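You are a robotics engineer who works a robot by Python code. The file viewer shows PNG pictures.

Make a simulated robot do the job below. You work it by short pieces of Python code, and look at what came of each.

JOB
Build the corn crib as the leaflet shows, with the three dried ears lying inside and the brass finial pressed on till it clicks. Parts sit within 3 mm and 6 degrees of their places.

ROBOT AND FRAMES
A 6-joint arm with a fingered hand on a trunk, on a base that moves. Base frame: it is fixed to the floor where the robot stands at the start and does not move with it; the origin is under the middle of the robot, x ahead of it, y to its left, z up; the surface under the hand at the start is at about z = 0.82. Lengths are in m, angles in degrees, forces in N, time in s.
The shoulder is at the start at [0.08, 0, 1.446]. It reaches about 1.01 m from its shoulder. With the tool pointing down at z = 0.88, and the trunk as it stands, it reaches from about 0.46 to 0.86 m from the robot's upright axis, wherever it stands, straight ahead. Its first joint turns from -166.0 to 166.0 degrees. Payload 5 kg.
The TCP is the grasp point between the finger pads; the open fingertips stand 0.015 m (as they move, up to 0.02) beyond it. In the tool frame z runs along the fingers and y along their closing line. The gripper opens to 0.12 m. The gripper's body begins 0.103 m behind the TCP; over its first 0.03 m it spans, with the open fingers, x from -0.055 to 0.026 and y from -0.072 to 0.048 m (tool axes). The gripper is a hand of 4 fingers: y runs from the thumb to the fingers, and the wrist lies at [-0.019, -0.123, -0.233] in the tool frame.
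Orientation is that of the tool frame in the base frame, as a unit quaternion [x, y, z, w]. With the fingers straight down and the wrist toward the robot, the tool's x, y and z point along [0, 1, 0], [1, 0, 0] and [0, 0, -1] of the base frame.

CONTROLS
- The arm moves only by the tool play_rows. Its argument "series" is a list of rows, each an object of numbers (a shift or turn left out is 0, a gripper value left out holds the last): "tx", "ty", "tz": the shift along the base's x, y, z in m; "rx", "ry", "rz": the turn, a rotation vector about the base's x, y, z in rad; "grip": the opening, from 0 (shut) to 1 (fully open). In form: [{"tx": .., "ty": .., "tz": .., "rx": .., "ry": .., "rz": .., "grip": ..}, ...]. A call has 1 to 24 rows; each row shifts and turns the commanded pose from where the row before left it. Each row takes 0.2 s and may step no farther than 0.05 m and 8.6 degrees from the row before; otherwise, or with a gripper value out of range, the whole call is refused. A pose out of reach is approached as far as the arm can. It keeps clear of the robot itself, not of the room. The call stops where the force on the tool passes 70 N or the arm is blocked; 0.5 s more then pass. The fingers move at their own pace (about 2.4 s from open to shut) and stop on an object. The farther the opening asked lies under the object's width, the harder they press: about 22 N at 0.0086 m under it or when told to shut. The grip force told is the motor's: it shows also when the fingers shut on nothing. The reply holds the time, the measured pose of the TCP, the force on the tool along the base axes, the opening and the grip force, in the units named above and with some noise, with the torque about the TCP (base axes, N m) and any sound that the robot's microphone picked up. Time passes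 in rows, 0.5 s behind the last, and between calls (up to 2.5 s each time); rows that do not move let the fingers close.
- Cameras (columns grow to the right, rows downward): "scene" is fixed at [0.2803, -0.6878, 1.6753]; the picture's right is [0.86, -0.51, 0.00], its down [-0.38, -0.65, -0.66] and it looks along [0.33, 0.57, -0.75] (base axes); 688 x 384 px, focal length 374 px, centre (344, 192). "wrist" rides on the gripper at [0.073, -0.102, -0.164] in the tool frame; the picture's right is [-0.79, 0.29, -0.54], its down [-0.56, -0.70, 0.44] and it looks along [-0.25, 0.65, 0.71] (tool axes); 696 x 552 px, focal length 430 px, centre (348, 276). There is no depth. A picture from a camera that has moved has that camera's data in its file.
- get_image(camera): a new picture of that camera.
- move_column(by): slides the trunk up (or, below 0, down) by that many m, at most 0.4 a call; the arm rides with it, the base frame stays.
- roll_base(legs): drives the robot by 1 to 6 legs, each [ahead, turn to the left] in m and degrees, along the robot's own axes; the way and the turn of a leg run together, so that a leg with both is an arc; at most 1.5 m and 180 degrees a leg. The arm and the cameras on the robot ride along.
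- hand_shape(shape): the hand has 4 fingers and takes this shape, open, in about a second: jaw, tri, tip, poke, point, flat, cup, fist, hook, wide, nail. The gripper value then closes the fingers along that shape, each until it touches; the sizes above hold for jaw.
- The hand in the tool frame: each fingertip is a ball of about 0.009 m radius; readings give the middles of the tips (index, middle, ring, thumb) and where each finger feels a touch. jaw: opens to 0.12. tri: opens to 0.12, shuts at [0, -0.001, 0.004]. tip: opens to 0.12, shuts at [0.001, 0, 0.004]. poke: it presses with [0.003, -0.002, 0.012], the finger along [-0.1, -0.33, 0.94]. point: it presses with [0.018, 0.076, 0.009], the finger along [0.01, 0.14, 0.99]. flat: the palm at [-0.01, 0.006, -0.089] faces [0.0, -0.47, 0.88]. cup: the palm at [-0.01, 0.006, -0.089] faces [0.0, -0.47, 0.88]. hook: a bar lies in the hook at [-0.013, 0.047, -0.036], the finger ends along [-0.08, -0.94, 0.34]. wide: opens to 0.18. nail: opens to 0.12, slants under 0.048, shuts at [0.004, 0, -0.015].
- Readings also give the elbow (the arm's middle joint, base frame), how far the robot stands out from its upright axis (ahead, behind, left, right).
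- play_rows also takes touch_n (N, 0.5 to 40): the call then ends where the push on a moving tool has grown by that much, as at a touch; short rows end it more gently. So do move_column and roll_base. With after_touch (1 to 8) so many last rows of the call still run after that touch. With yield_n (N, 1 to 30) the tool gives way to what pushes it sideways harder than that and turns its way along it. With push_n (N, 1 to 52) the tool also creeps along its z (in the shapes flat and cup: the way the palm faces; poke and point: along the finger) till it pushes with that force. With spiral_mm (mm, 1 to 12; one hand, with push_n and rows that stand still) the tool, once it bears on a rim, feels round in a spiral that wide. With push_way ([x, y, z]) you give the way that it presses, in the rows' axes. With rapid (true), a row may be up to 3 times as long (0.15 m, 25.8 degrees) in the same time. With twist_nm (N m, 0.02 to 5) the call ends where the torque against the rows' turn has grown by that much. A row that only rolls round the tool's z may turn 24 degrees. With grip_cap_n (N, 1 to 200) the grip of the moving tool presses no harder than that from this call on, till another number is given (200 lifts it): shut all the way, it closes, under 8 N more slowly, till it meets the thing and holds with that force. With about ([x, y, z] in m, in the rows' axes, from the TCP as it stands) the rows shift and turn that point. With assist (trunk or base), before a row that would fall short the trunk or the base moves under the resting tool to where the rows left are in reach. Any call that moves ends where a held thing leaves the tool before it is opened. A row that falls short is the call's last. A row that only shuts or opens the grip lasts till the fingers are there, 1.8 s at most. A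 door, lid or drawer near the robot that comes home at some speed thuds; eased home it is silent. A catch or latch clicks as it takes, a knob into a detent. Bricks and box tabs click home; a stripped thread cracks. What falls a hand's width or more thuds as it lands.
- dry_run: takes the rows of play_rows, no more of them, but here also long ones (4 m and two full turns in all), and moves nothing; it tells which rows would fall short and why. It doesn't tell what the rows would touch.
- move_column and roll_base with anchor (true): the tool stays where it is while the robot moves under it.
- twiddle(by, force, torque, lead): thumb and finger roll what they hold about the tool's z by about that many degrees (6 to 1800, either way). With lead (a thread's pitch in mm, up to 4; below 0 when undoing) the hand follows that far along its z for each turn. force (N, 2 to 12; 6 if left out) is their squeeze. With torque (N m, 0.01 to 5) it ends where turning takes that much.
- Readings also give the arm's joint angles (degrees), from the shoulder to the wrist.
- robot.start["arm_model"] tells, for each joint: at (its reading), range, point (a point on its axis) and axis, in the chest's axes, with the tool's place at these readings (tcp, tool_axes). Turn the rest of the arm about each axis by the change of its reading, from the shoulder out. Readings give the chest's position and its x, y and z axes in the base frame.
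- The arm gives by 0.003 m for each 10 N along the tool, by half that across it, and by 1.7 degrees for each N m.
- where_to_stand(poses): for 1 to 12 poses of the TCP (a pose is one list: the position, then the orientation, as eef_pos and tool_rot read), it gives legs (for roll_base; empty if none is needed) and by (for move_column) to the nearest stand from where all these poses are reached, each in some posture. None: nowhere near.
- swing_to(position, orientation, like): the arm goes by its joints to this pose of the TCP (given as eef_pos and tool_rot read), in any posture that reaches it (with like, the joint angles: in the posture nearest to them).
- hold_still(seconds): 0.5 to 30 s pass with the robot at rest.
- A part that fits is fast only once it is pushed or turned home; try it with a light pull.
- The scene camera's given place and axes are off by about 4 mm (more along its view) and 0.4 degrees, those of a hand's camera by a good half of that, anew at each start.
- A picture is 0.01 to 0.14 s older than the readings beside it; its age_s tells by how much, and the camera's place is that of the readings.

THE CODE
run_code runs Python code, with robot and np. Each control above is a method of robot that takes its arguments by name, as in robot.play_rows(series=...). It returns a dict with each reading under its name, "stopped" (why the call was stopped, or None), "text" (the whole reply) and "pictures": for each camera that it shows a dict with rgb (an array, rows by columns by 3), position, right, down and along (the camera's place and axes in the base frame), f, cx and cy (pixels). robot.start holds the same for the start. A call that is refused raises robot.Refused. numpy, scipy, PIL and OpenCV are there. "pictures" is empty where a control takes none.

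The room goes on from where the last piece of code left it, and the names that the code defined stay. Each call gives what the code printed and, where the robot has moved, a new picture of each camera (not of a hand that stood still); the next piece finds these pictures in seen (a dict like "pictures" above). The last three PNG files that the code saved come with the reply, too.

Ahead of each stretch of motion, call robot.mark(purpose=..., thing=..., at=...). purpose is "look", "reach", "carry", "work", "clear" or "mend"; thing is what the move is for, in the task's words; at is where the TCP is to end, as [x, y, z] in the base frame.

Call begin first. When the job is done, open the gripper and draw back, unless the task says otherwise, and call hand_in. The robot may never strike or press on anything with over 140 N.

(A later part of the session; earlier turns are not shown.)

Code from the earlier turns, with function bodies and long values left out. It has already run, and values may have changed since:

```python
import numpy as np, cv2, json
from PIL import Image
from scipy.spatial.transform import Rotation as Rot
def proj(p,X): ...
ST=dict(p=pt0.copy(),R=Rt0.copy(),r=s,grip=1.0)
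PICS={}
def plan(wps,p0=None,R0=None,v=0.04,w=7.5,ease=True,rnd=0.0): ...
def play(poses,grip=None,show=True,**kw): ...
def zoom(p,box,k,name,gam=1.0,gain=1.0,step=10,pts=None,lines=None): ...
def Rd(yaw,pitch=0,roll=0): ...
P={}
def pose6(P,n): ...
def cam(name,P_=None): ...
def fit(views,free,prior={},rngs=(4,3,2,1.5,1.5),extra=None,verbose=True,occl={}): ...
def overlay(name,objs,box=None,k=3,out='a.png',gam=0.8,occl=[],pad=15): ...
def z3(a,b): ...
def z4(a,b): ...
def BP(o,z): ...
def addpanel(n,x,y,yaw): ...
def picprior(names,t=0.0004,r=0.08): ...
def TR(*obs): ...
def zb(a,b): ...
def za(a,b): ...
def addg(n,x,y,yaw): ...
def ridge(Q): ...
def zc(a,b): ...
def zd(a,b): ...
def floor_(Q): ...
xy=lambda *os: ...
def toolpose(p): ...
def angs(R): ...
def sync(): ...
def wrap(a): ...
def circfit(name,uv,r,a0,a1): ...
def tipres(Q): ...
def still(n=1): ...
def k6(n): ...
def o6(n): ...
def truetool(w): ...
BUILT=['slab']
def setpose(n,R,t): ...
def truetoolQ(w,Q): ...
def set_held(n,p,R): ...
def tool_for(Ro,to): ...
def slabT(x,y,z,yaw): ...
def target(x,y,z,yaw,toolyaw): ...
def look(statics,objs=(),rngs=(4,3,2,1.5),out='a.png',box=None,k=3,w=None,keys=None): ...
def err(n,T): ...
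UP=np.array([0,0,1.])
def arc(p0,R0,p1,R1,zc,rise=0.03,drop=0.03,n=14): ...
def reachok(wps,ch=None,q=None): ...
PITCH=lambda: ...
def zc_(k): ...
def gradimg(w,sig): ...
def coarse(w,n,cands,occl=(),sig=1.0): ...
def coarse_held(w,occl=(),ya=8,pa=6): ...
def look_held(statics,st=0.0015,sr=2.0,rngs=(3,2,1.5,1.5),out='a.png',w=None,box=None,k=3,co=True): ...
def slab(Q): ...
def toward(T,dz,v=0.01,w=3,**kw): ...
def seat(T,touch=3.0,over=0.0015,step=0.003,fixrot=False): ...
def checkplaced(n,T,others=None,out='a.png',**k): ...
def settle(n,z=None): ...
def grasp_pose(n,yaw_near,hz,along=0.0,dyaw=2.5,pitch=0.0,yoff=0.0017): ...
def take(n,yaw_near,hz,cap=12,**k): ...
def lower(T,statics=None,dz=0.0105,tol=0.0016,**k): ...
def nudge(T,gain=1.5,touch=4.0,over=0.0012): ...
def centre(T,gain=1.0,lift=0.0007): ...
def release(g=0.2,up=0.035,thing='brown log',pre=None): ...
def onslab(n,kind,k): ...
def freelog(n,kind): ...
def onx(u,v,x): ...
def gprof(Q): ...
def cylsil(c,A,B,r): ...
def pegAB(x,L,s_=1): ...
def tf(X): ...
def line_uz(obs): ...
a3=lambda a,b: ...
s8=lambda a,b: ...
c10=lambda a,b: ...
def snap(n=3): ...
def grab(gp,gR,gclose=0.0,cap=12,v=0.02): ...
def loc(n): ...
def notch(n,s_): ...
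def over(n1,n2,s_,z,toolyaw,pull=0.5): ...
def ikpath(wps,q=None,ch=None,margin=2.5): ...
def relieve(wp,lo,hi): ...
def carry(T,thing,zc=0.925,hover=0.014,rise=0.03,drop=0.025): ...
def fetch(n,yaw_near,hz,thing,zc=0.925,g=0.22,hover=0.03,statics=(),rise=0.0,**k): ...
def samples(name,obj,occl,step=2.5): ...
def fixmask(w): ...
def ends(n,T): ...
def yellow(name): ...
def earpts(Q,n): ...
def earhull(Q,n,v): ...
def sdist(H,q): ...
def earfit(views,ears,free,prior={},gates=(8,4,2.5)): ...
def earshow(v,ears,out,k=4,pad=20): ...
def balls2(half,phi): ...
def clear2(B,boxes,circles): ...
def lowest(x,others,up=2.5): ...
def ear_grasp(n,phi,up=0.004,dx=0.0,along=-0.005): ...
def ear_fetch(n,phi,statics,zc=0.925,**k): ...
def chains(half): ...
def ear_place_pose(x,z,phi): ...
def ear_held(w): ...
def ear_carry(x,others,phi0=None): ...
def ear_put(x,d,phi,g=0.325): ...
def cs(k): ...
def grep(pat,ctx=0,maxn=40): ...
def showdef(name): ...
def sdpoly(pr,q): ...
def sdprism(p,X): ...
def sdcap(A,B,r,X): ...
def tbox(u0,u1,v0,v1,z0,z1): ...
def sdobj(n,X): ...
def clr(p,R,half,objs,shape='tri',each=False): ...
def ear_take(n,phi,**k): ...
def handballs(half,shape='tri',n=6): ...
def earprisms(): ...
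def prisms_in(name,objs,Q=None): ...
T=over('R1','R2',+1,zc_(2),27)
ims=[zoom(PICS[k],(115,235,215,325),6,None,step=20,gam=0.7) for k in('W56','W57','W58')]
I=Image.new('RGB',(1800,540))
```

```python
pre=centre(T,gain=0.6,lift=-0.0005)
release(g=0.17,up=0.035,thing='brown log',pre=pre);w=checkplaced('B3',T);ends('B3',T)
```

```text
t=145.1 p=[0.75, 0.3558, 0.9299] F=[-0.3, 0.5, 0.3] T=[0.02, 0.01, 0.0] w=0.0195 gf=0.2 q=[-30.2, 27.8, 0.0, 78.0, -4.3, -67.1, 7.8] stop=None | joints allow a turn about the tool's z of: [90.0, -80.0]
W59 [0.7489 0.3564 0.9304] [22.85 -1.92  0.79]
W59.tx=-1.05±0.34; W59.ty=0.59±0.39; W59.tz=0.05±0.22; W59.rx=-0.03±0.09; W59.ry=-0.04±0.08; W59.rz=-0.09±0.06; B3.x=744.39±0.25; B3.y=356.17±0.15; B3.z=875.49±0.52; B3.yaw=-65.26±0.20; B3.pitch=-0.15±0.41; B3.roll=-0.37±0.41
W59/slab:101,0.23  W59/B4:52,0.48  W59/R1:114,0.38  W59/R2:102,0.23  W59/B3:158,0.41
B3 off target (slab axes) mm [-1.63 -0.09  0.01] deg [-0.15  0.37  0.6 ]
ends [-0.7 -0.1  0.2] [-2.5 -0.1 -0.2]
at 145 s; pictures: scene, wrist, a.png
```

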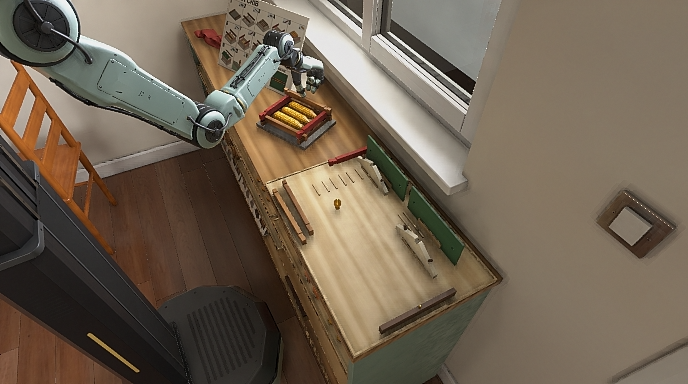

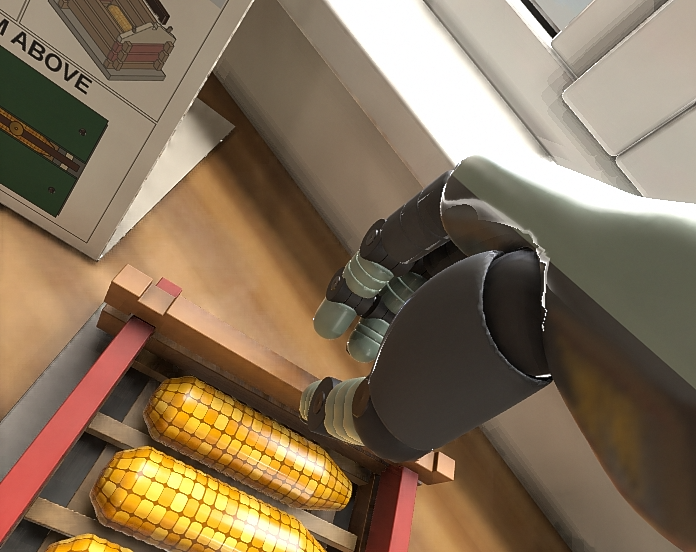

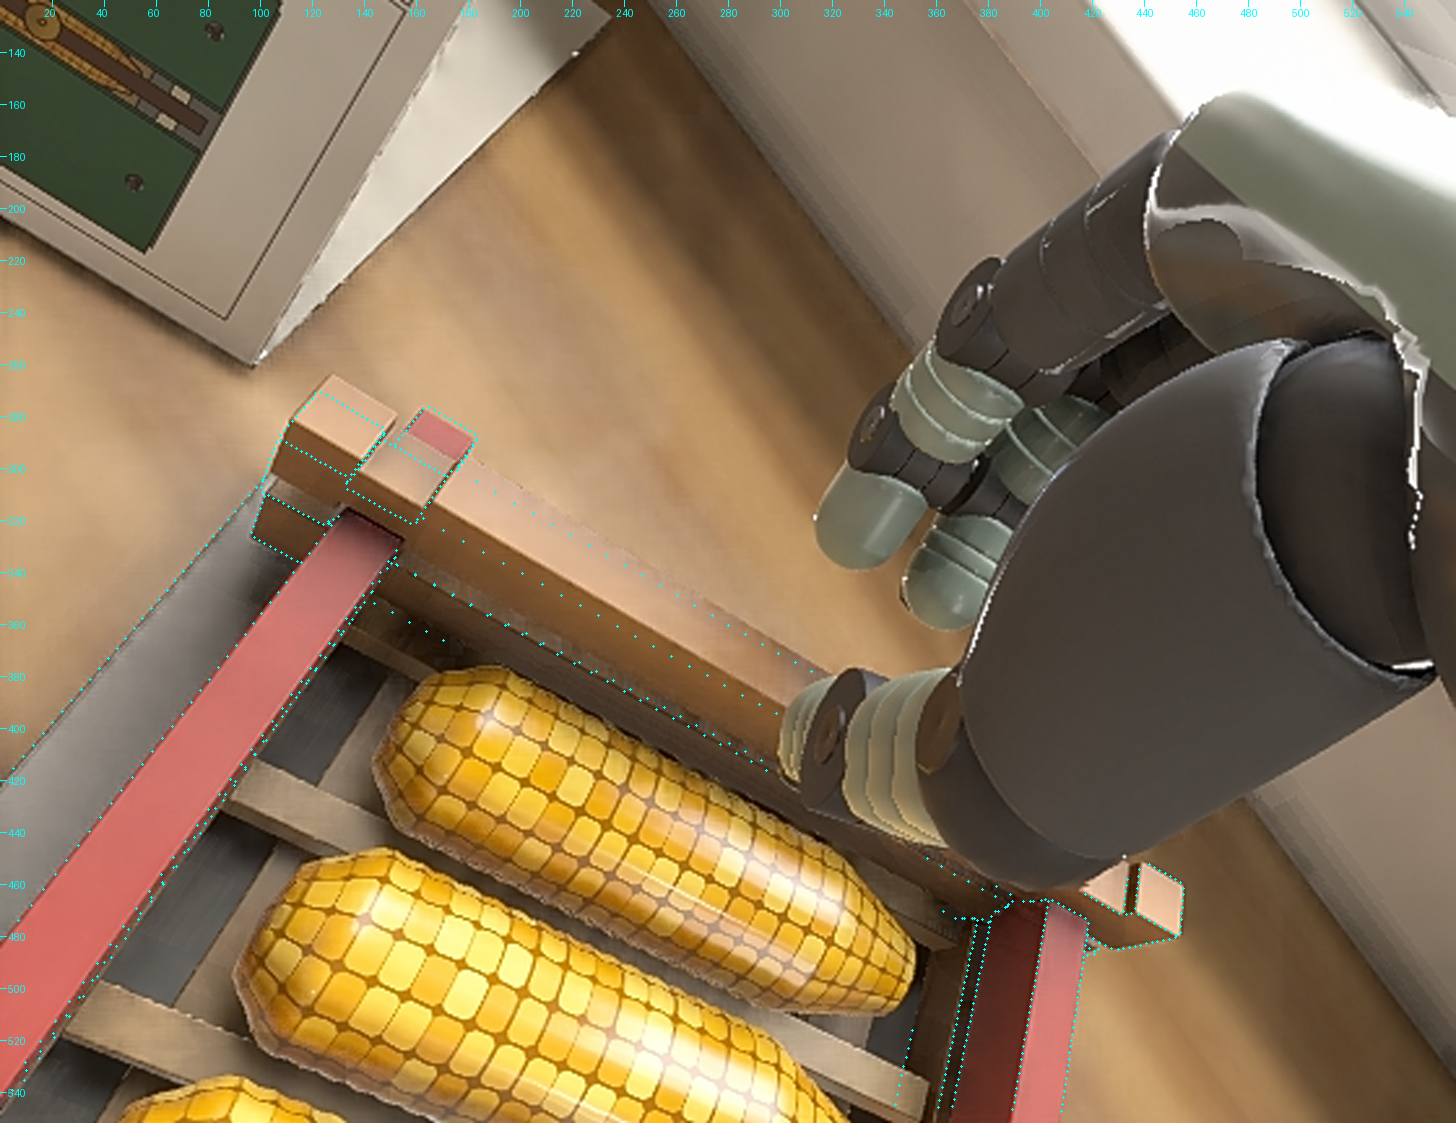

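```python
def refit(n,w,T,d,rv,others=None,**k):
    Rs=pose6(P,'slab')[0];others=[b for b in BUILT if b!=n] if others is None else others
    setpose(n,Rot.from_rotvec(Rs@np.radians(rv)).as_matrix()@T[0],T[1]+Rs@np.array(d)/1000)
    fit({w:others+[n]},k6(w)+o6(n),{**picprior([w],0.0008,0.15),n+'.roll':(0,2.0)},rngs=(3,2,1.5,1.5));err(n,T);ends(n,T)
refit('B3','W59',T,(0.3,0,2),(1.3,0,0))
overlay('W59',BUILT,box=(80,240,480,510),k=4)
ims=[zoom(PICS['W59'],b,8,None,step=20,gam=0.7) for b in((95,255,195,345),(370,425,470,515))]
I=Image.new('RGB',(1600,720))
for i,m in enumerate(ims): I.paste(m,(i*800,0))
I.save('b.png')
```

```text
W59.tx=-0.97±0.33; W59.ty=0.51±0.39; W59.tz=0.02±0.22; W59.rx=-0.08±0.09; W59.ry=-0.05±0.08; W59.rz=-0.04±0.06; B3.x=745.44±0.22; B3.y=356.70±0.14; B3.z=876.63±0.44; B3.yaw=-66.12±0.17; B3.pitch=0.69±0.32; B3.roll=-1.04±0.32
W59/slab:102,0.27  W59/B4:67,0.35  W59/R1:124,0.40  W59/R2:102,0.23  W59/B3:209,0.16
B3 off target (slab axes) mm [-0.47 -0.04  1.14] deg [ 0.7   1.04 -0.25]
ends [-0.8 -0.   0.1] [-0.1 -0.   2.2]
at 145 s; pictures: a.png, b.png
```

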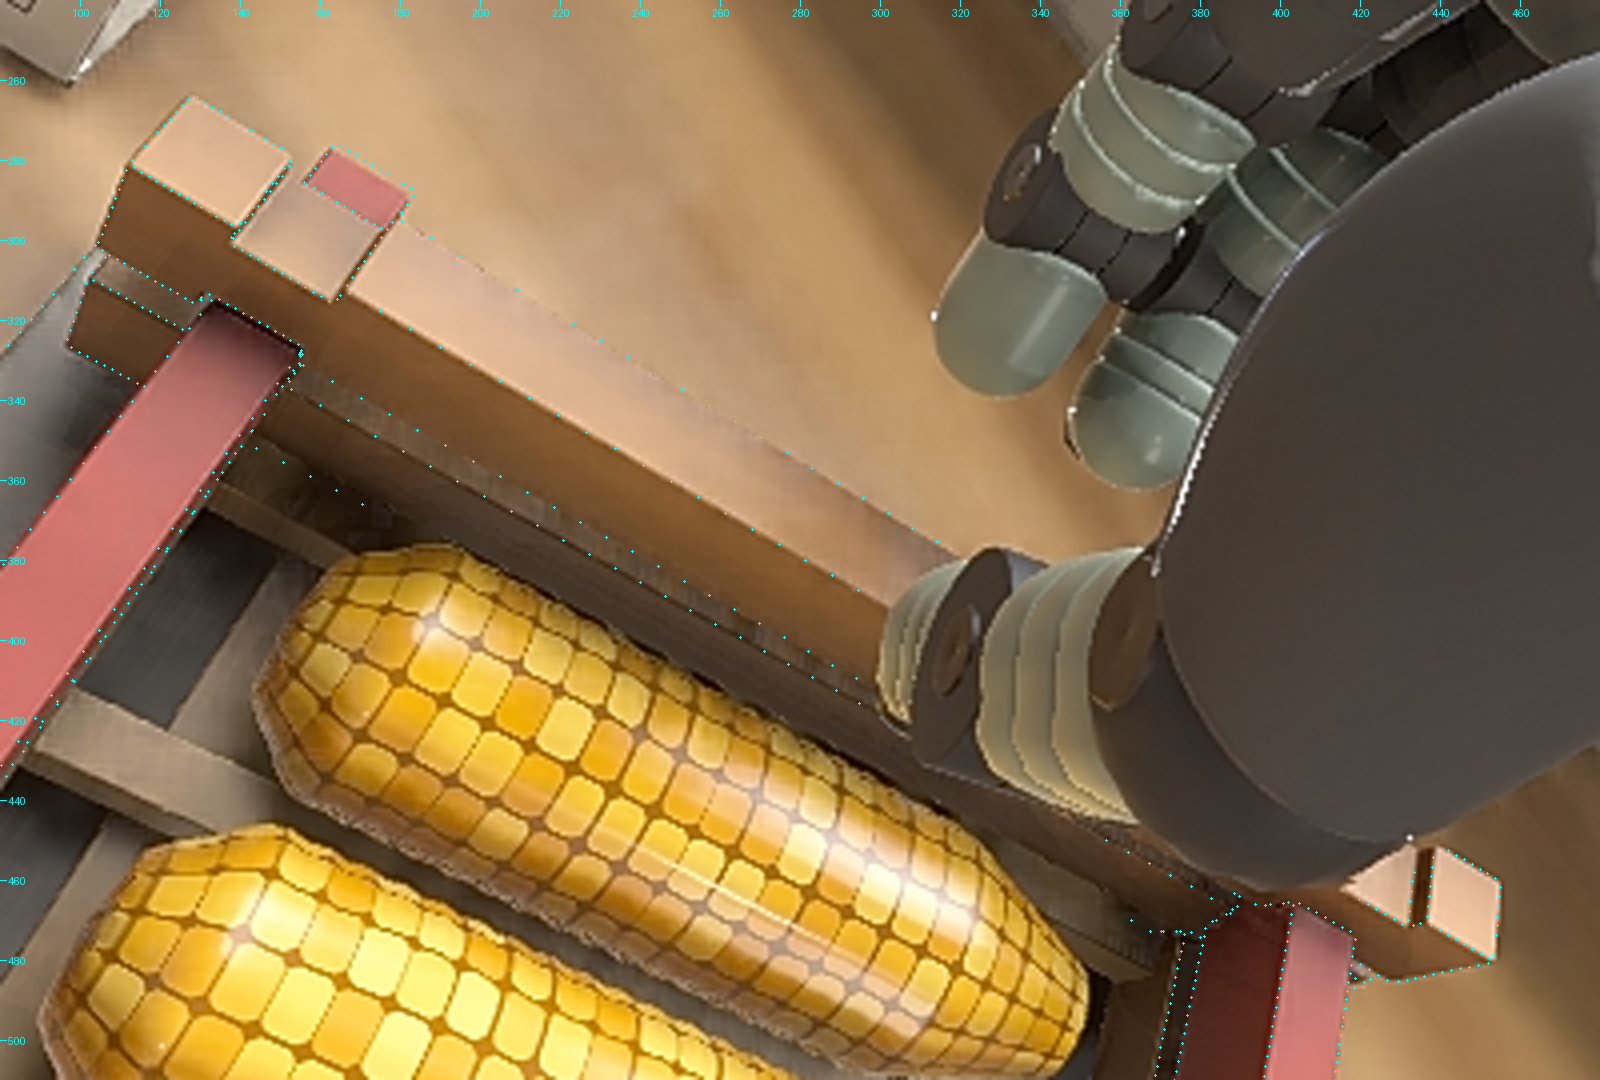

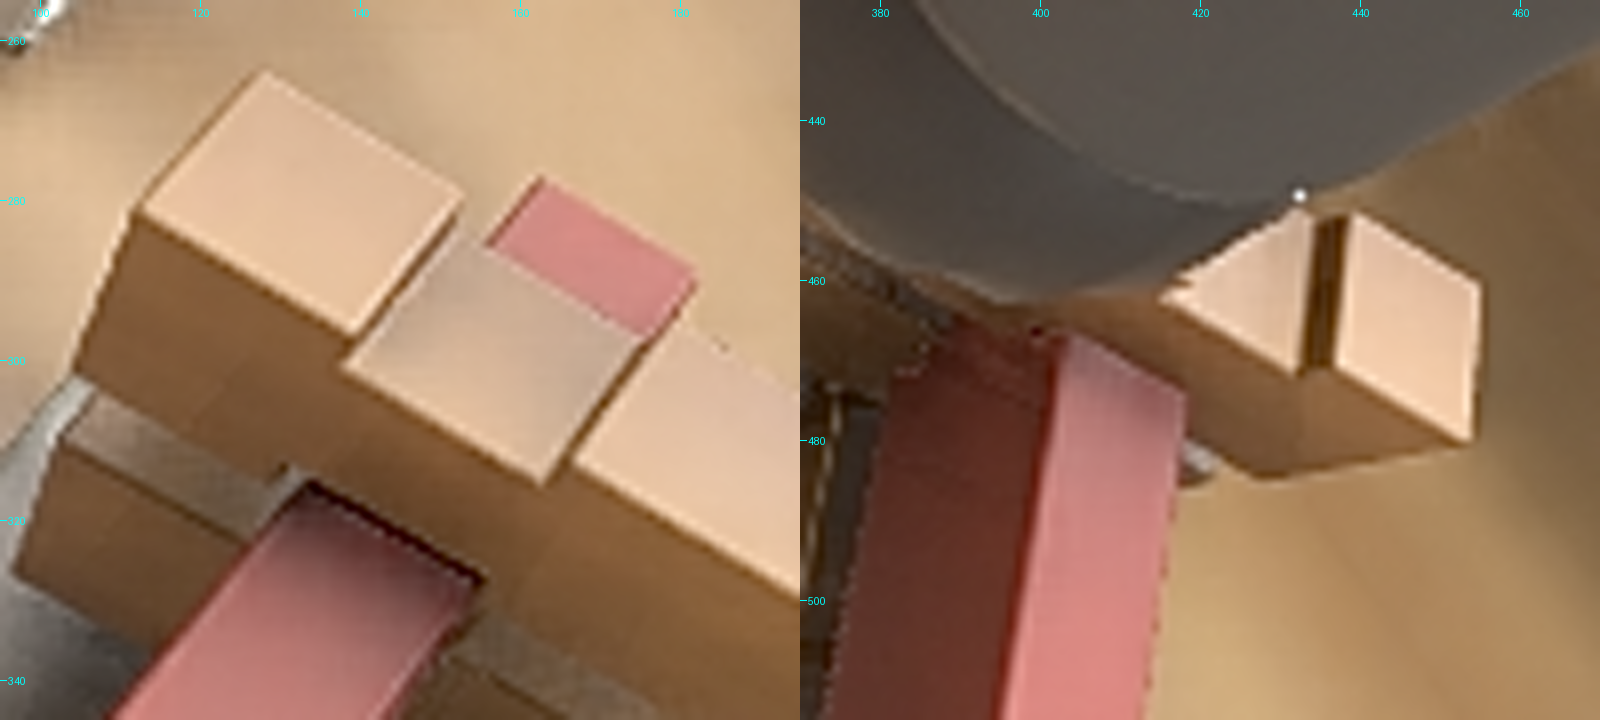

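```python
R_,t_=pose6(P,'B3');X=t_-R_[:,0]*0.1+UP*0.02;print(proj(cam('S59'),X[None]),cam('W59')['position'],(cam('W59')['position']-pose6(P,'slab')[1])@pose6(P,'slab')[0])
ims=[zoom(PICS[k],(275,82,310,108),14,None,step=5) for k in('S56','S57','S58','S59')]
I=Image.new('RGB',(1000,740))
for i,m in enumerate(ims): I.paste(m,((i%2)*500,(i//2)*370))
I.save('a.png')
# joint fit wrist+scene
sv=dict(P)
for z,x in((0,0.3),(1.95,-0.9)):
    Rs=pose6(P,'slab')[0]
    setpose('B3',Rot.from_rotvec(Rs@np.radians([z/85*57.3,0,-0.6 if z==0 else 0.1])).as_matrix()@T[0],T[1]+Rs@np.array([x,0,z])/1000)
    fit({'W59':BUILT},k6('W59')+['B3.x','B3.y','B3.yaw','B3.roll'],{**picprior(['W59'],0.0008,0.15),'B3.roll':(0,2.0)},rngs=(2,1.5,1.5));ends('B3',T)
```

```text
[[286.3179  89.6833]] [0.6206 0.3781 1.0919] [-0.0374  0.0705  0.2536]
W59.tx=-0.90±0.33; W59.ty=0.39±0.38; W59.tz=0.06±0.21; W59.rx=-0.13±0.09; W59.ry=-0.06±0.08; W59.rz=-0.00±0.06; B3.x=745.81±0.12; B3.y=356.91±0.10; B3.yaw=-66.55±0.06; B3.roll=-1.31±0.32
W59/slab:103,0.30  W59/B4:67,0.25  W59/R1:125,0.40  W59/R2:103,0.25  W59/B3:211,0.15
ends [-1.  0.  0.] [ 1. -0.  0.]
W59.tx=-0.76±0.34; W59.ty=0.54±0.39; W59.tz=-0.22±0.21; W59.rx=-0.15±0.09; W59.ry=-0.05±0.08; W59.rz=0.11±0.06; B3.x=744.83±0.11; B3.y=356.34±0.09; B3.yaw=-66.00±0.06; B3.roll=-0.94±0.29
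W59/slab:102,0.34  W59/B4:68,0.16  W59/R1:122,0.49  W59/R2:96,0.27  W59/B3:223,0.21
ends [-1.4 -0.1 -0. ] [-1.  -0.1  3.9]
at 145 s; pictures: a.png
```

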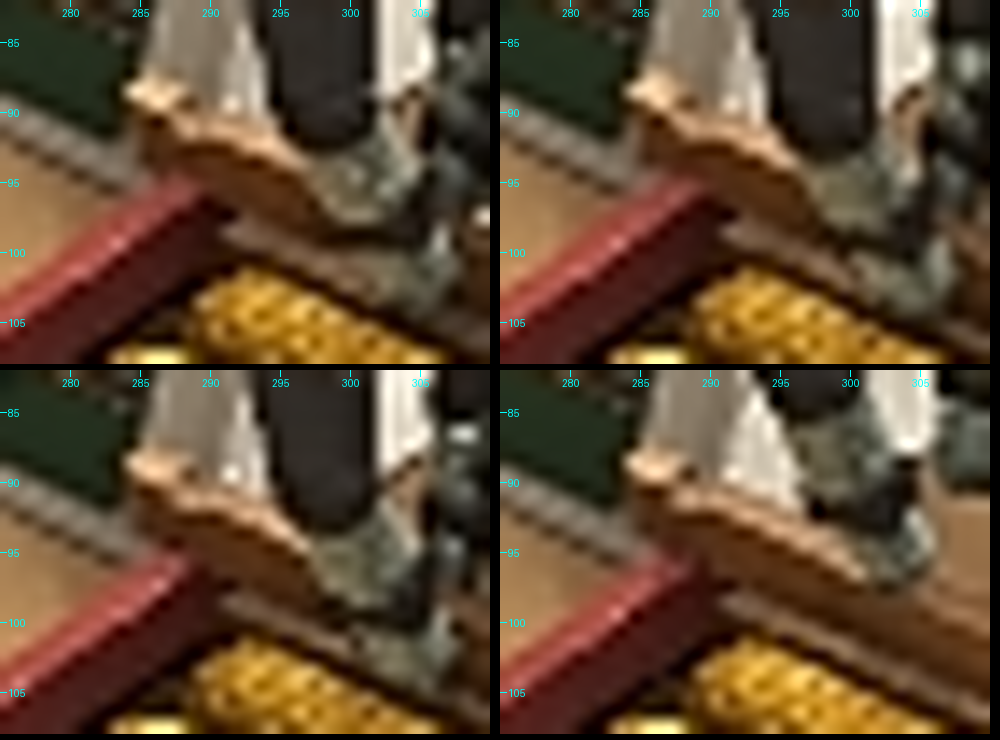

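```python
tips=np.array([robot.get_image(camera='scene')['fingertips'] for i in range(6)]) if 'fingertips' in robot.get_image(camera='scene') else np.array([ST['r']['fingertips']])
th=tips.mean(0)[3];print(tips.shape,tips.mean(0))
Rs,ts=pose6(P,'slab');Rb,tb=pose6(P,'B3')
Rh=Rd(P['slab.yaw'],0)
def thumb_at(dist,y=0.05,hz=0.0155):
    face=((tb-ts)@Rs)[0]-0.0059+0.0002
    return ts+Rs@np.array([face-dist,y,zc_(2)+0.003+hz])-Rh@th
pA=thumb_at(0.0125);pB=thumb_at(0.0072)
print(ST['p'],pA,clr(pA,Rh,19.5,['E1','B3','R1','B4'],each=True),clr(pB,Rh,19.5,['E1','B3','R1','B4'],each=True))
```

```text
(1, 4, 3) [[ 0.0109  0.0185  0.0052]
 [-0.0114  0.0185  0.0048]
 [-0.0327 -0.0082 -0.0662]
 [ 0.0009 -0.0211  0.0039]]
[0.748  0.3565 0.9295] [0.7272 0.4026 0.8979] {'E1': 5.4, 'B3': 2.4, 'R1': 10.0, 'B4': 15.0} {'E1': 7.5, 'B3': -2.9, 'R1': 10.6, 'B4': 12.8}
at 145 s; pictures: none, as the robot has not moved
```

```python
th=np.array([0.0005,-0.0206,0.0037])
pA=thumb_at(0.0125,hz=0.0125);pB=thumb_at(0.0075,hz=0.0125)
print(clr(pA,Rh,19.7,['E1','B3','R1','B4'],each=True))
robot.mark(purpose='mend',thing='brown log',at=pB.tolist())
mid=pA+(ST['p']-pA)*[0.35,0.35,0.75]
ps=plan([(mid,None),(pA+UP*0.012,Rh),(pA,Rh)],v=0.022)+[(pA+(pB-pA)*f,Rh) for f in(0.4,0.7,0.87,1,1)]
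play(ps)
w=snap();refit('B3',w,T,(-0.3,0,1),(0.7,0,-0.3));ST['p'],ST['R']=truetool(w);print(((ST['p']-pB)@Rs*1000).round(1))
overlay(w,BUILT,box=(130,200,520,552),k=4)
```

```text
{'E1': 2.4, 'B3': 3.0, 'R1': 8.4, 'B4': 12.7}
t=147.1 p=[0.7313, 0.4024, 0.8962] F=[0.4, 0.3, -0.3] T=[-0.02, 0.04, -0.01] w=0.0195 gf=0.1 q=[-35.1, 30.2, 0.0, 68.8, -7.2, -62.5, 11.6] stop=None | joints allow a turn about the tool's z of: [70.0, -70.0]
W60 [0.7313 0.4025 0.8967] [24.46 -0.16 -0.14]
W60.tx=0.42±0.34; W60.ty=0.14±0.40; W60.tz=-1.16±0.31; W60.rx=0.04±0.10; W60.ry=-0.20±0.08; W60.rz=0.11±0.05; B3.x=745.83±0.45; B3.y=356.54±0.12; B3.z=875.91±0.69; B3.yaw=-66.41±0.21; B3.pitch=-0.45±0.35; B3.roll=-1.20±0.50
W60/slab:132,0.69  W60/B4:67,0.65  W60/R1:71,0.42  W60/R2:30,0.36  W60/B3:173,0.52
B3 off target (slab axes) mm [-0.17 -0.34  0.43] deg [-0.45  1.2  -0.55]
ends [-1.  -0.3  1.1] [ 0.6 -0.3 -0.2]
[-1.7 -1.6  2.6]
at 147 s; pictures: scene, wrist, a.png
```

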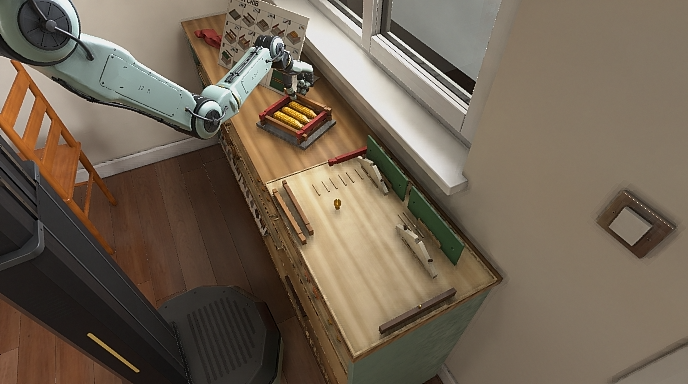

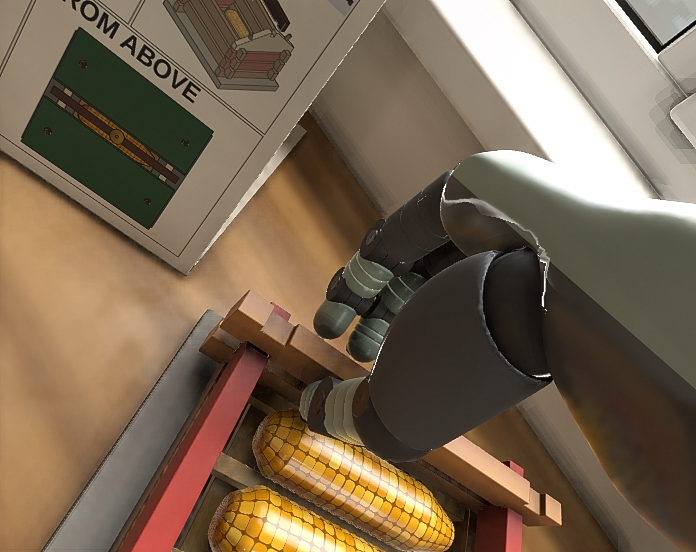

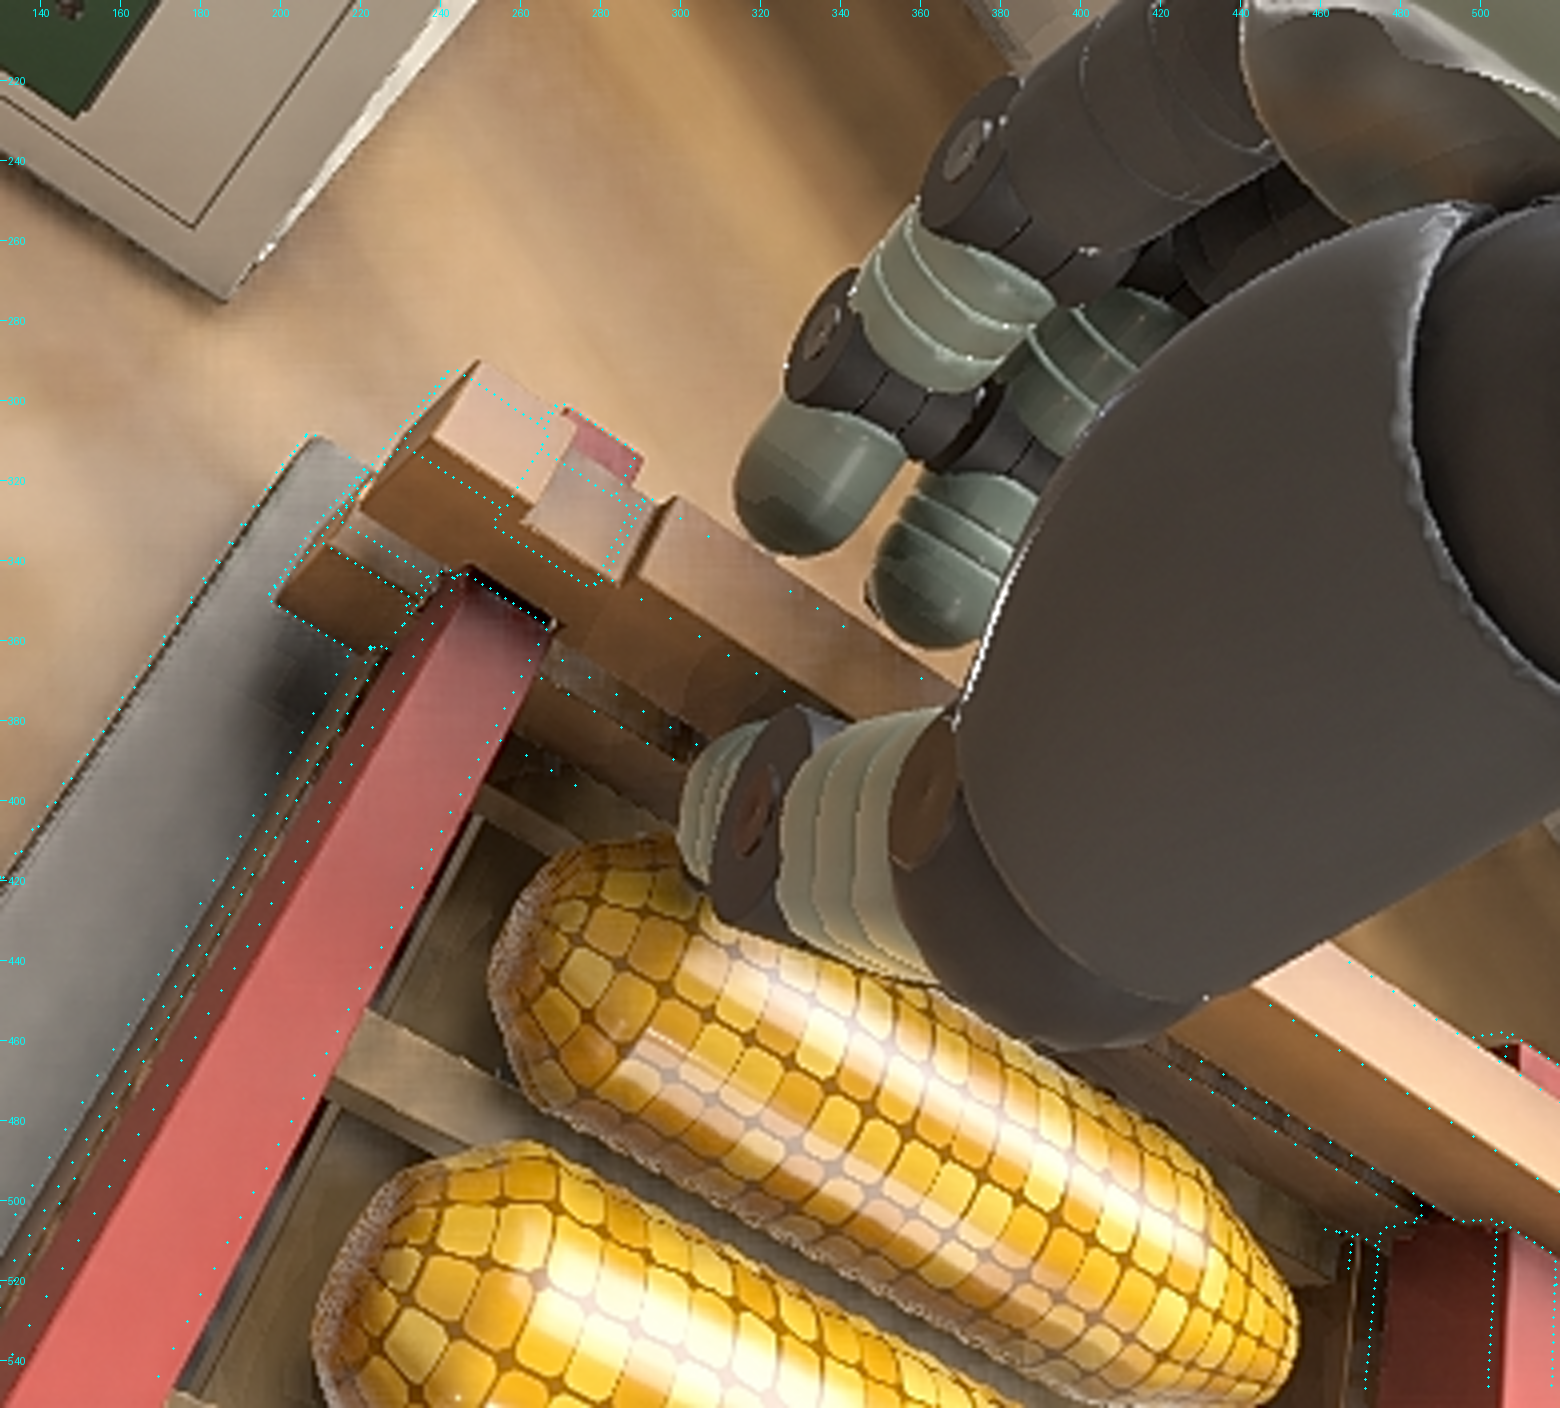

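```python
def refit(n,w,T,d,rv,others=None,wide=(7,5,3)):
    Rs=pose6(P,'slab')[0];others=[b for b in BUILT if b!=n] if others is None else others
    setpose(n,Rot.from_rotvec(Rs@np.radians(rv)).as_matrix()@T[0],T[1]+Rs@np.array(d)/1000)
    if wide: fit({w:others},k6(w),picprior([w],0.0012,0.2),rngs=wide,occl={w:[n]},verbose=False)
    fit({w:others+[n]},k6(w)+o6(n),{**picprior([w],0.0012,0.2),n+'.roll':(0,2.0)},rngs=(5,3,2,1.5));err(n,T);ends(n,T)
w=snap();refit('B3',w,T,(-0.3,0,1),(0.7,0,-0.3));ST['p'],ST['R']=truetool(w);print(((ST['p']-pB)@Rs*1000).round(1))
overlay(w,BUILT,box=(130,250,580,552),k=3.8)
```

```text
W61 [0.7313 0.4025 0.8967] [24.46 -0.16 -0.14]
W61.tx=-2.27±0.28; W61.ty=-0.59±0.47; W61.tz=1.11±0.25; W61.rx=-0.08±0.12; W61.ry=0.06±0.08; W61.rz=-0.04±0.05; B3.x=745.88±0.24; B3.y=356.80±0.09; B3.z=877.52±0.34; B3.yaw=-66.18±0.10; B3.pitch=1.14±0.16; B3.roll=-0.98±0.31
W61/slab:158,0.38  W61/B4:78,0.32  W61/R1:144,0.34  W61/R2:66,0.21  W61/B3:255,0.23
B3 off target (slab axes) mm [-0.02 -0.13  2.04] deg [ 1.15  0.98 -0.3 ]
ends [-0.5 -0.1  0.3] [ 0.4 -0.1  3.7]
[-0.5 -0.6  0.3]
at 147 s; pictures: a.png
```

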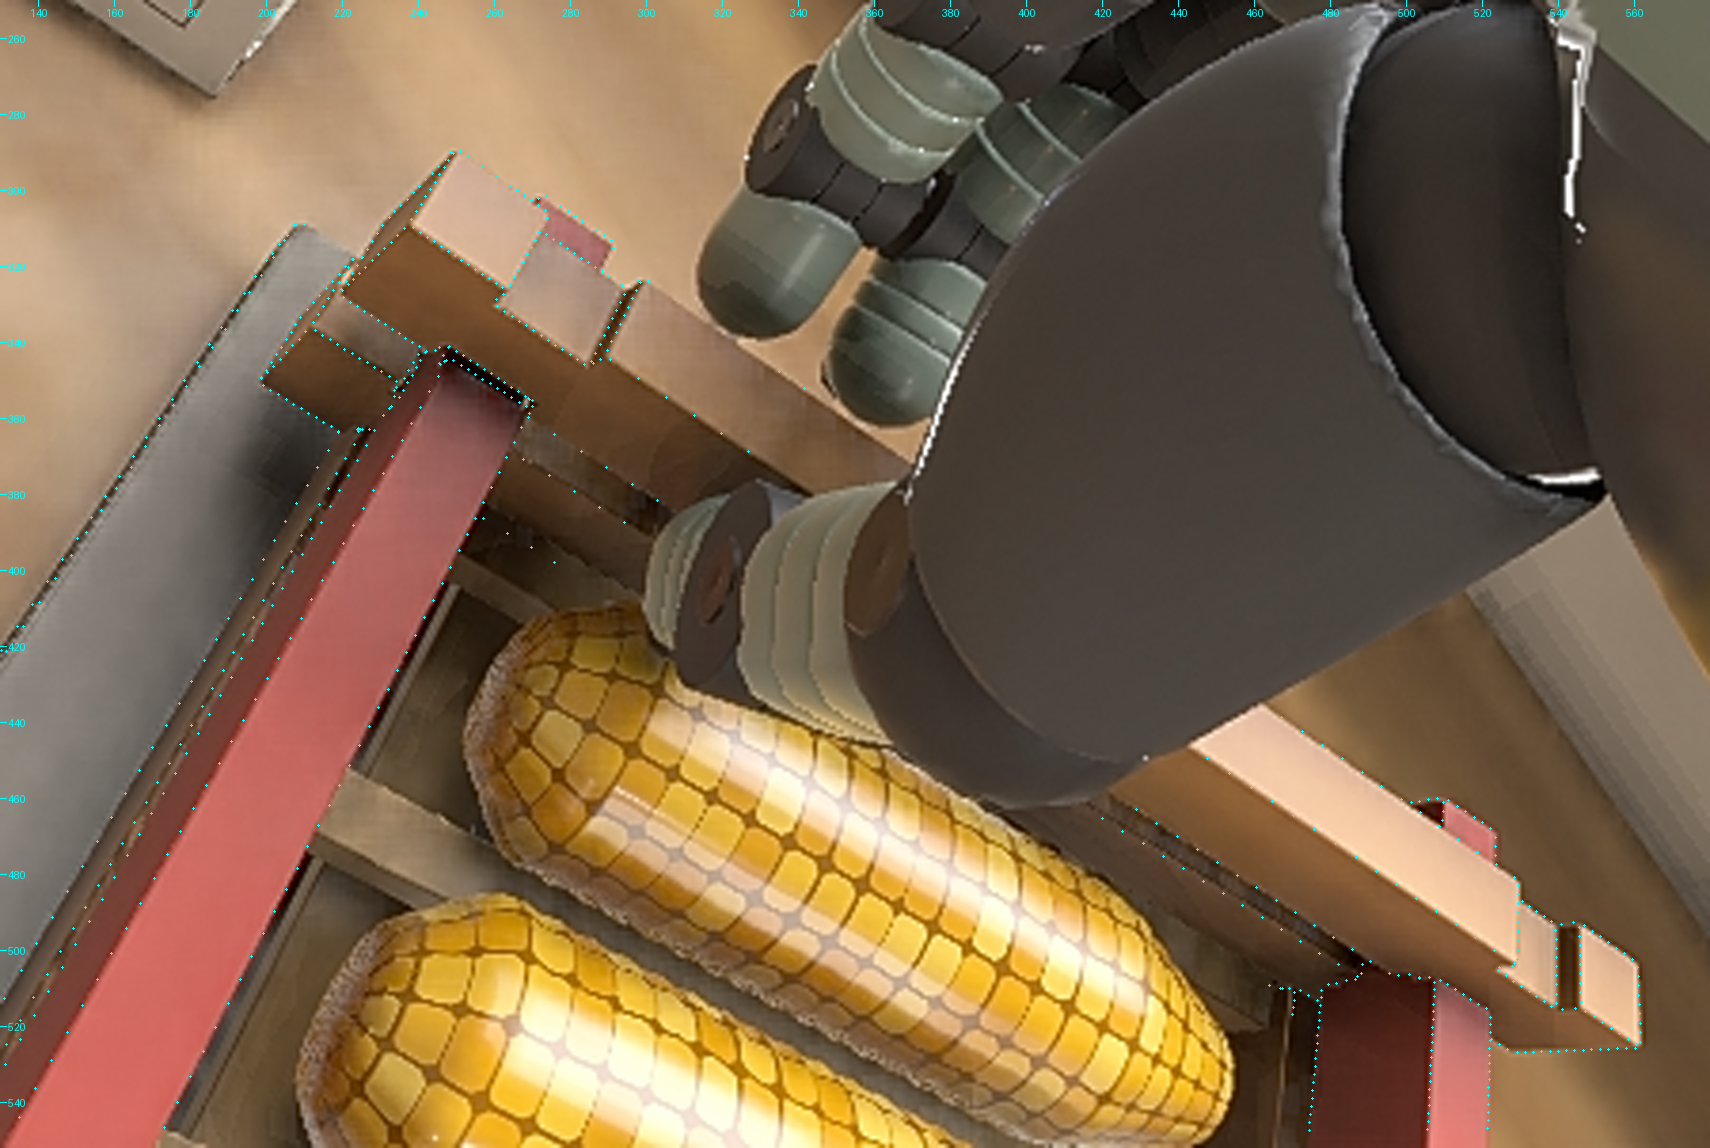

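```python
sv=dict(P)
def show(n):
    print(n,(notch(n,1)*1000).round(2),(notch(n,-1)*1000).round(2))
for n in('R1','R2','B4','B5','B3'): show(n)
ww=['W61']
fit({'W61':BUILT},k6('W61')+xy('R1','R2')+o6('B3'),{**picprior(['W61'],0.0012,0.2),'B3.roll':(0,2.0),'R2.yaw':(P['R2.yaw'],0.3),'R1.yaw':(P['R1.yaw'],0.3)},rngs=(2,1.5,1.5))
for n in('R1','R2','B3'): show(n)
P.update(sv)
ims=[zoom(PICS['W61'],(230,325,290,385),10,None,step=10,gam=0.6),zoom(PICS['W59'],(115,295,175,355),10,None,step=10,gam=0.6),zoom(PICS['W58'],(132,262,192,322),10,None,step=10,gam=0.6),
zoom(PICS['W61'],(480,480,540,540),10,None,step=10,gam=0.6),zoom(PICS['W59'],(375,440,435,500),10,None,step=10,gam=0.6),zoom(PICS['W58'],(415,430,475,490),10,None,step=10,gam=0.6)]
I=Image.new('RGB',(1800,1200))
for i,m in enumerate(ims): I.paste(m,((i%3)*600,(i//3)*600))
I.save('a.png')
```

```text
R1 [68.39 84.15 23.71] [-67.68  84.95  23.71]
R2 [ 68.04 -84.9   23.71] [-68.03 -84.83  23.71]
B4 [68.16 84.57 10.19] [ 67.51 -85.47  10.19]
B5 [-68.24  85.29  10.19] [-68.22 -84.75  10.19]
B3 [68.69 84.69 40.96] [ 67.52 -85.32  37.57]
W61.tx=-2.08±0.41; W61.ty=-0.33±0.51; W61.tz=0.21±0.36; W61.rx=-0.05±0.13; W61.ry=0.07±0.10; W61.rz=0.04±0.06; R1.x=648.73±0.15; R1.y=406.06±0.10; R1.yaw=23.94±0.09; R2.x=718.20±0.28; R2.y=250.93±0.37; R2.yaw=-155.82±0.26; B3.x=745.27±0.27; B3.y=356.53±0.11; B3.z=878.15±0.43; B3.yaw=-66.22±0.11; B3.pitch=1.20±0.17; B3.roll=-0.93±0.31
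W61/slab:160,0.36  W61/B4:79,0.28  W61/R1:143,0.23  W61/R2:66,0.19  W61/B3:257,0.22
R1 [67.75 84.13 23.71] [-68.32  84.79  23.71]
R2 [ 67.46 -85.56  23.71] [-68.61 -85.46  23.71]
B3 [68.09 84.69 41.68] [ 66.78 -85.31  38.11]
at 147 s; pictures: a.png
```

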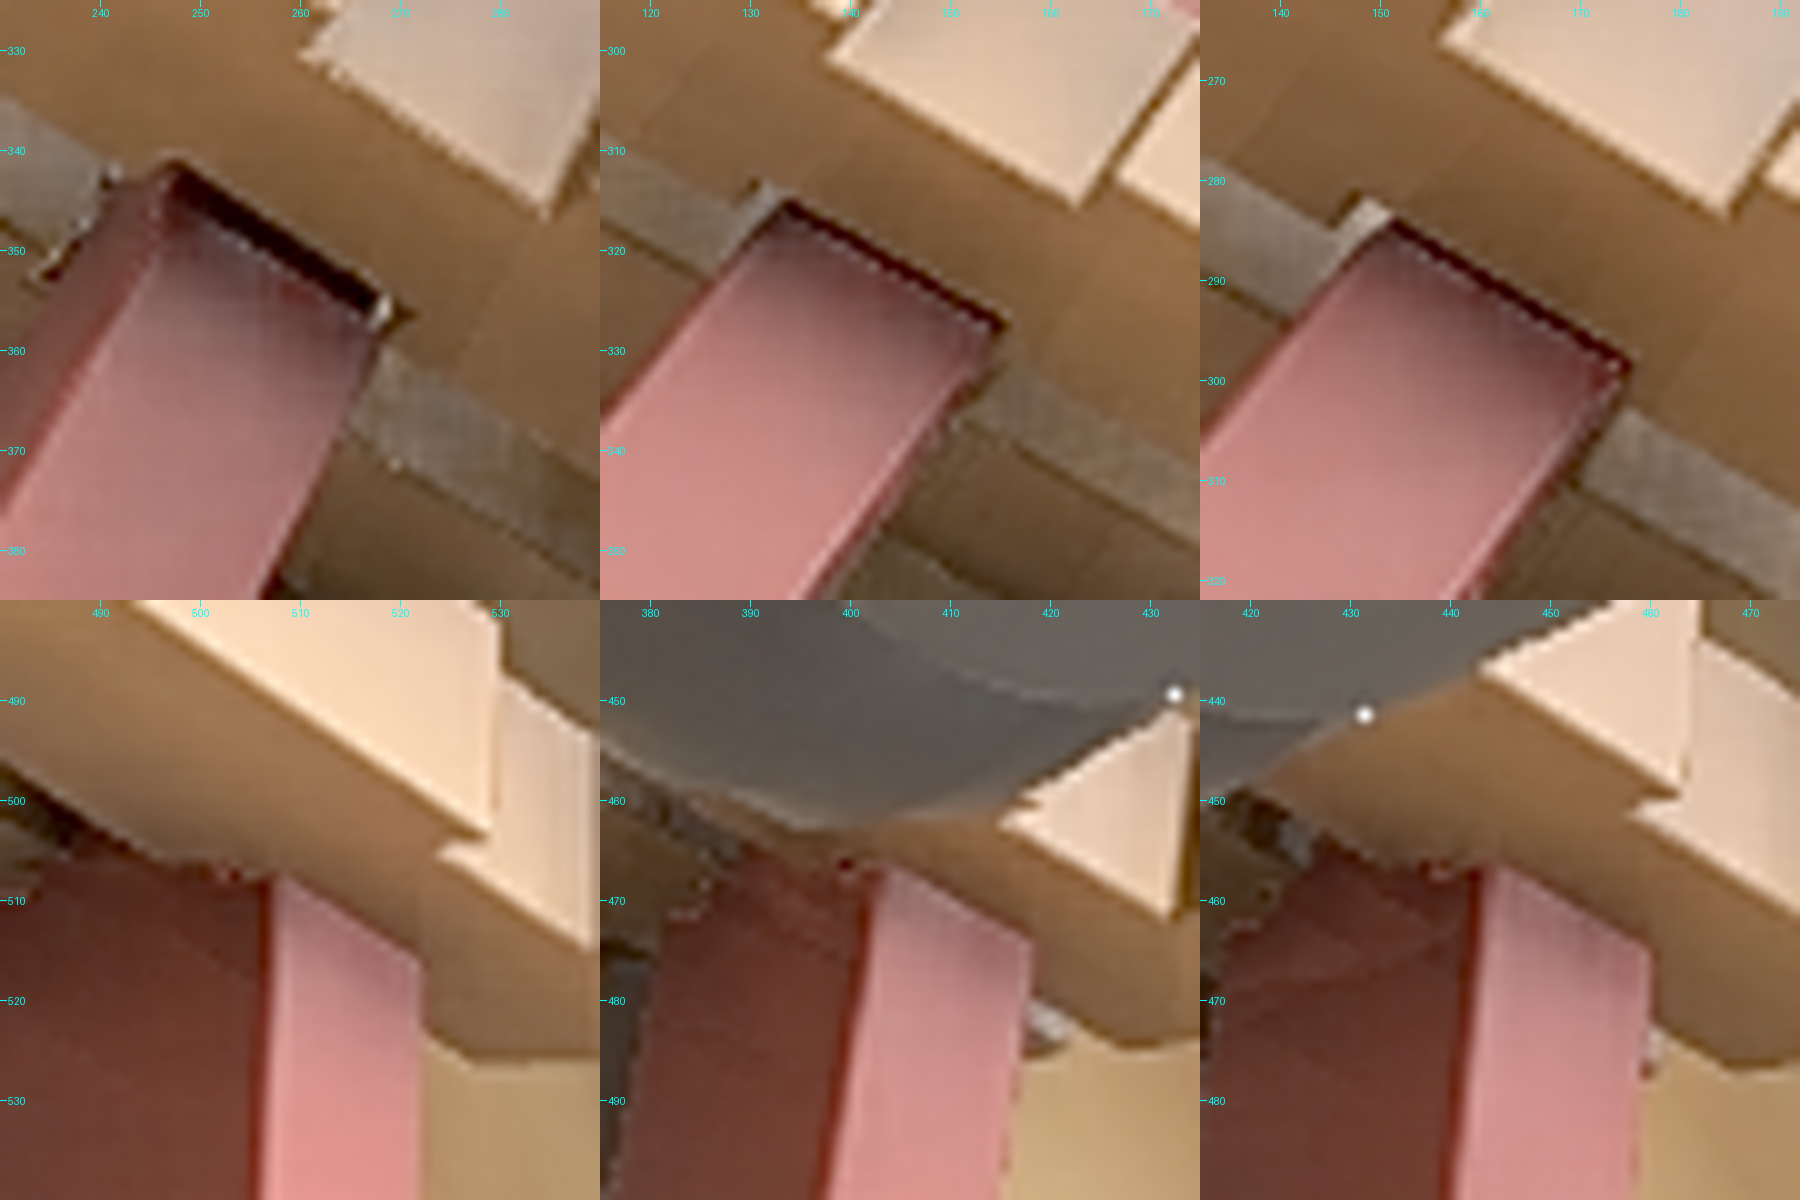

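```python
Rb,tb=pose6(P,'B3');c=tb-Rb[:,0]*0.05
cur=(ST['p']-ts)@Rs;want=(c-ts)@Rs
pC=ts+Rs@np.array([want[0]+0.0022,cur[1],cur[2]+0.001])
print(cur,want)
robot.mark(purpose='mend',thing='brown log',at=pC.tolist())
play([(pC,Rh)]*3,grip=[None,None,0.0],grip_cap_n=7)
w=snap();refit('B3',w,T,(0,0,1.9),(1.2,0,-0.3));ST['p'],ST['R']=truetool(w);set_held('B3',ST['p'],ST['R']);show('B3');show('R1')
overlay(w,BUILT,box=(130,250,580,552),k=3.8)
```

```text
[0.0738 0.0489 0.0567] [0.0685 0.0497 0.0403]
t=149.0 p=[0.7276, 0.4014, 0.8968] F=[0.1, -0.1, -1.1] T=[0.0, -0.04, 0.0] w=0.0084 gf=6.7 q=[-35.2, 29.7, 0.0, 69.9, -7.2, -63.2, 11.7] stop=None | mean force: [-0.22, 0.13, 0.0] ; touch: [[0.0124, 0.0075, 0.0035], [-0.0104, 0.0061, 0.0031], -, [0.0008, -0.0056, 0.0034]] ; joints allow a turn about the tool's z of: [70.0, -70.0]
W62 [0.7278 0.4026 0.8973] [24.55 -0.2  -0.03]
W62.tx=-2.06±0.27; W62.ty=0.21±0.47; W62.tz=0.45±0.25; W62.rx=-0.04±0.12; W62.ry=0.25±0.08; W62.rz=-0.11±0.05; B3.x=746.02±0.28; B3.y=357.14±0.09; B3.z=878.35±0.36; B3.yaw=-66.39±0.12; B3.pitch=1.31±0.17; B3.roll=-2.81±0.40
W62/slab:162,0.32  W62/B4:83,0.42  W62/R1:142,0.33  W62/R2:68,0.20  W62/B3:223,0.24
B3 off target (slab axes) mm [0.25 0.13 2.87] deg [ 1.32  2.8  -0.49]
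ends [-0.5  0.2  0.9] [1.  0.1 4.8]
in hand [-49.4491  -2.0729  18.1495] [-179.11   -1.59  176.9 ]
B3 [69.27 84.94 42.03] [ 67.47 -85.05  38.16]
R1 [68.39 84.15 23.71] [-67.68  84.95  23.71]
at 149 s; pictures: scene, wrist, a.png
```

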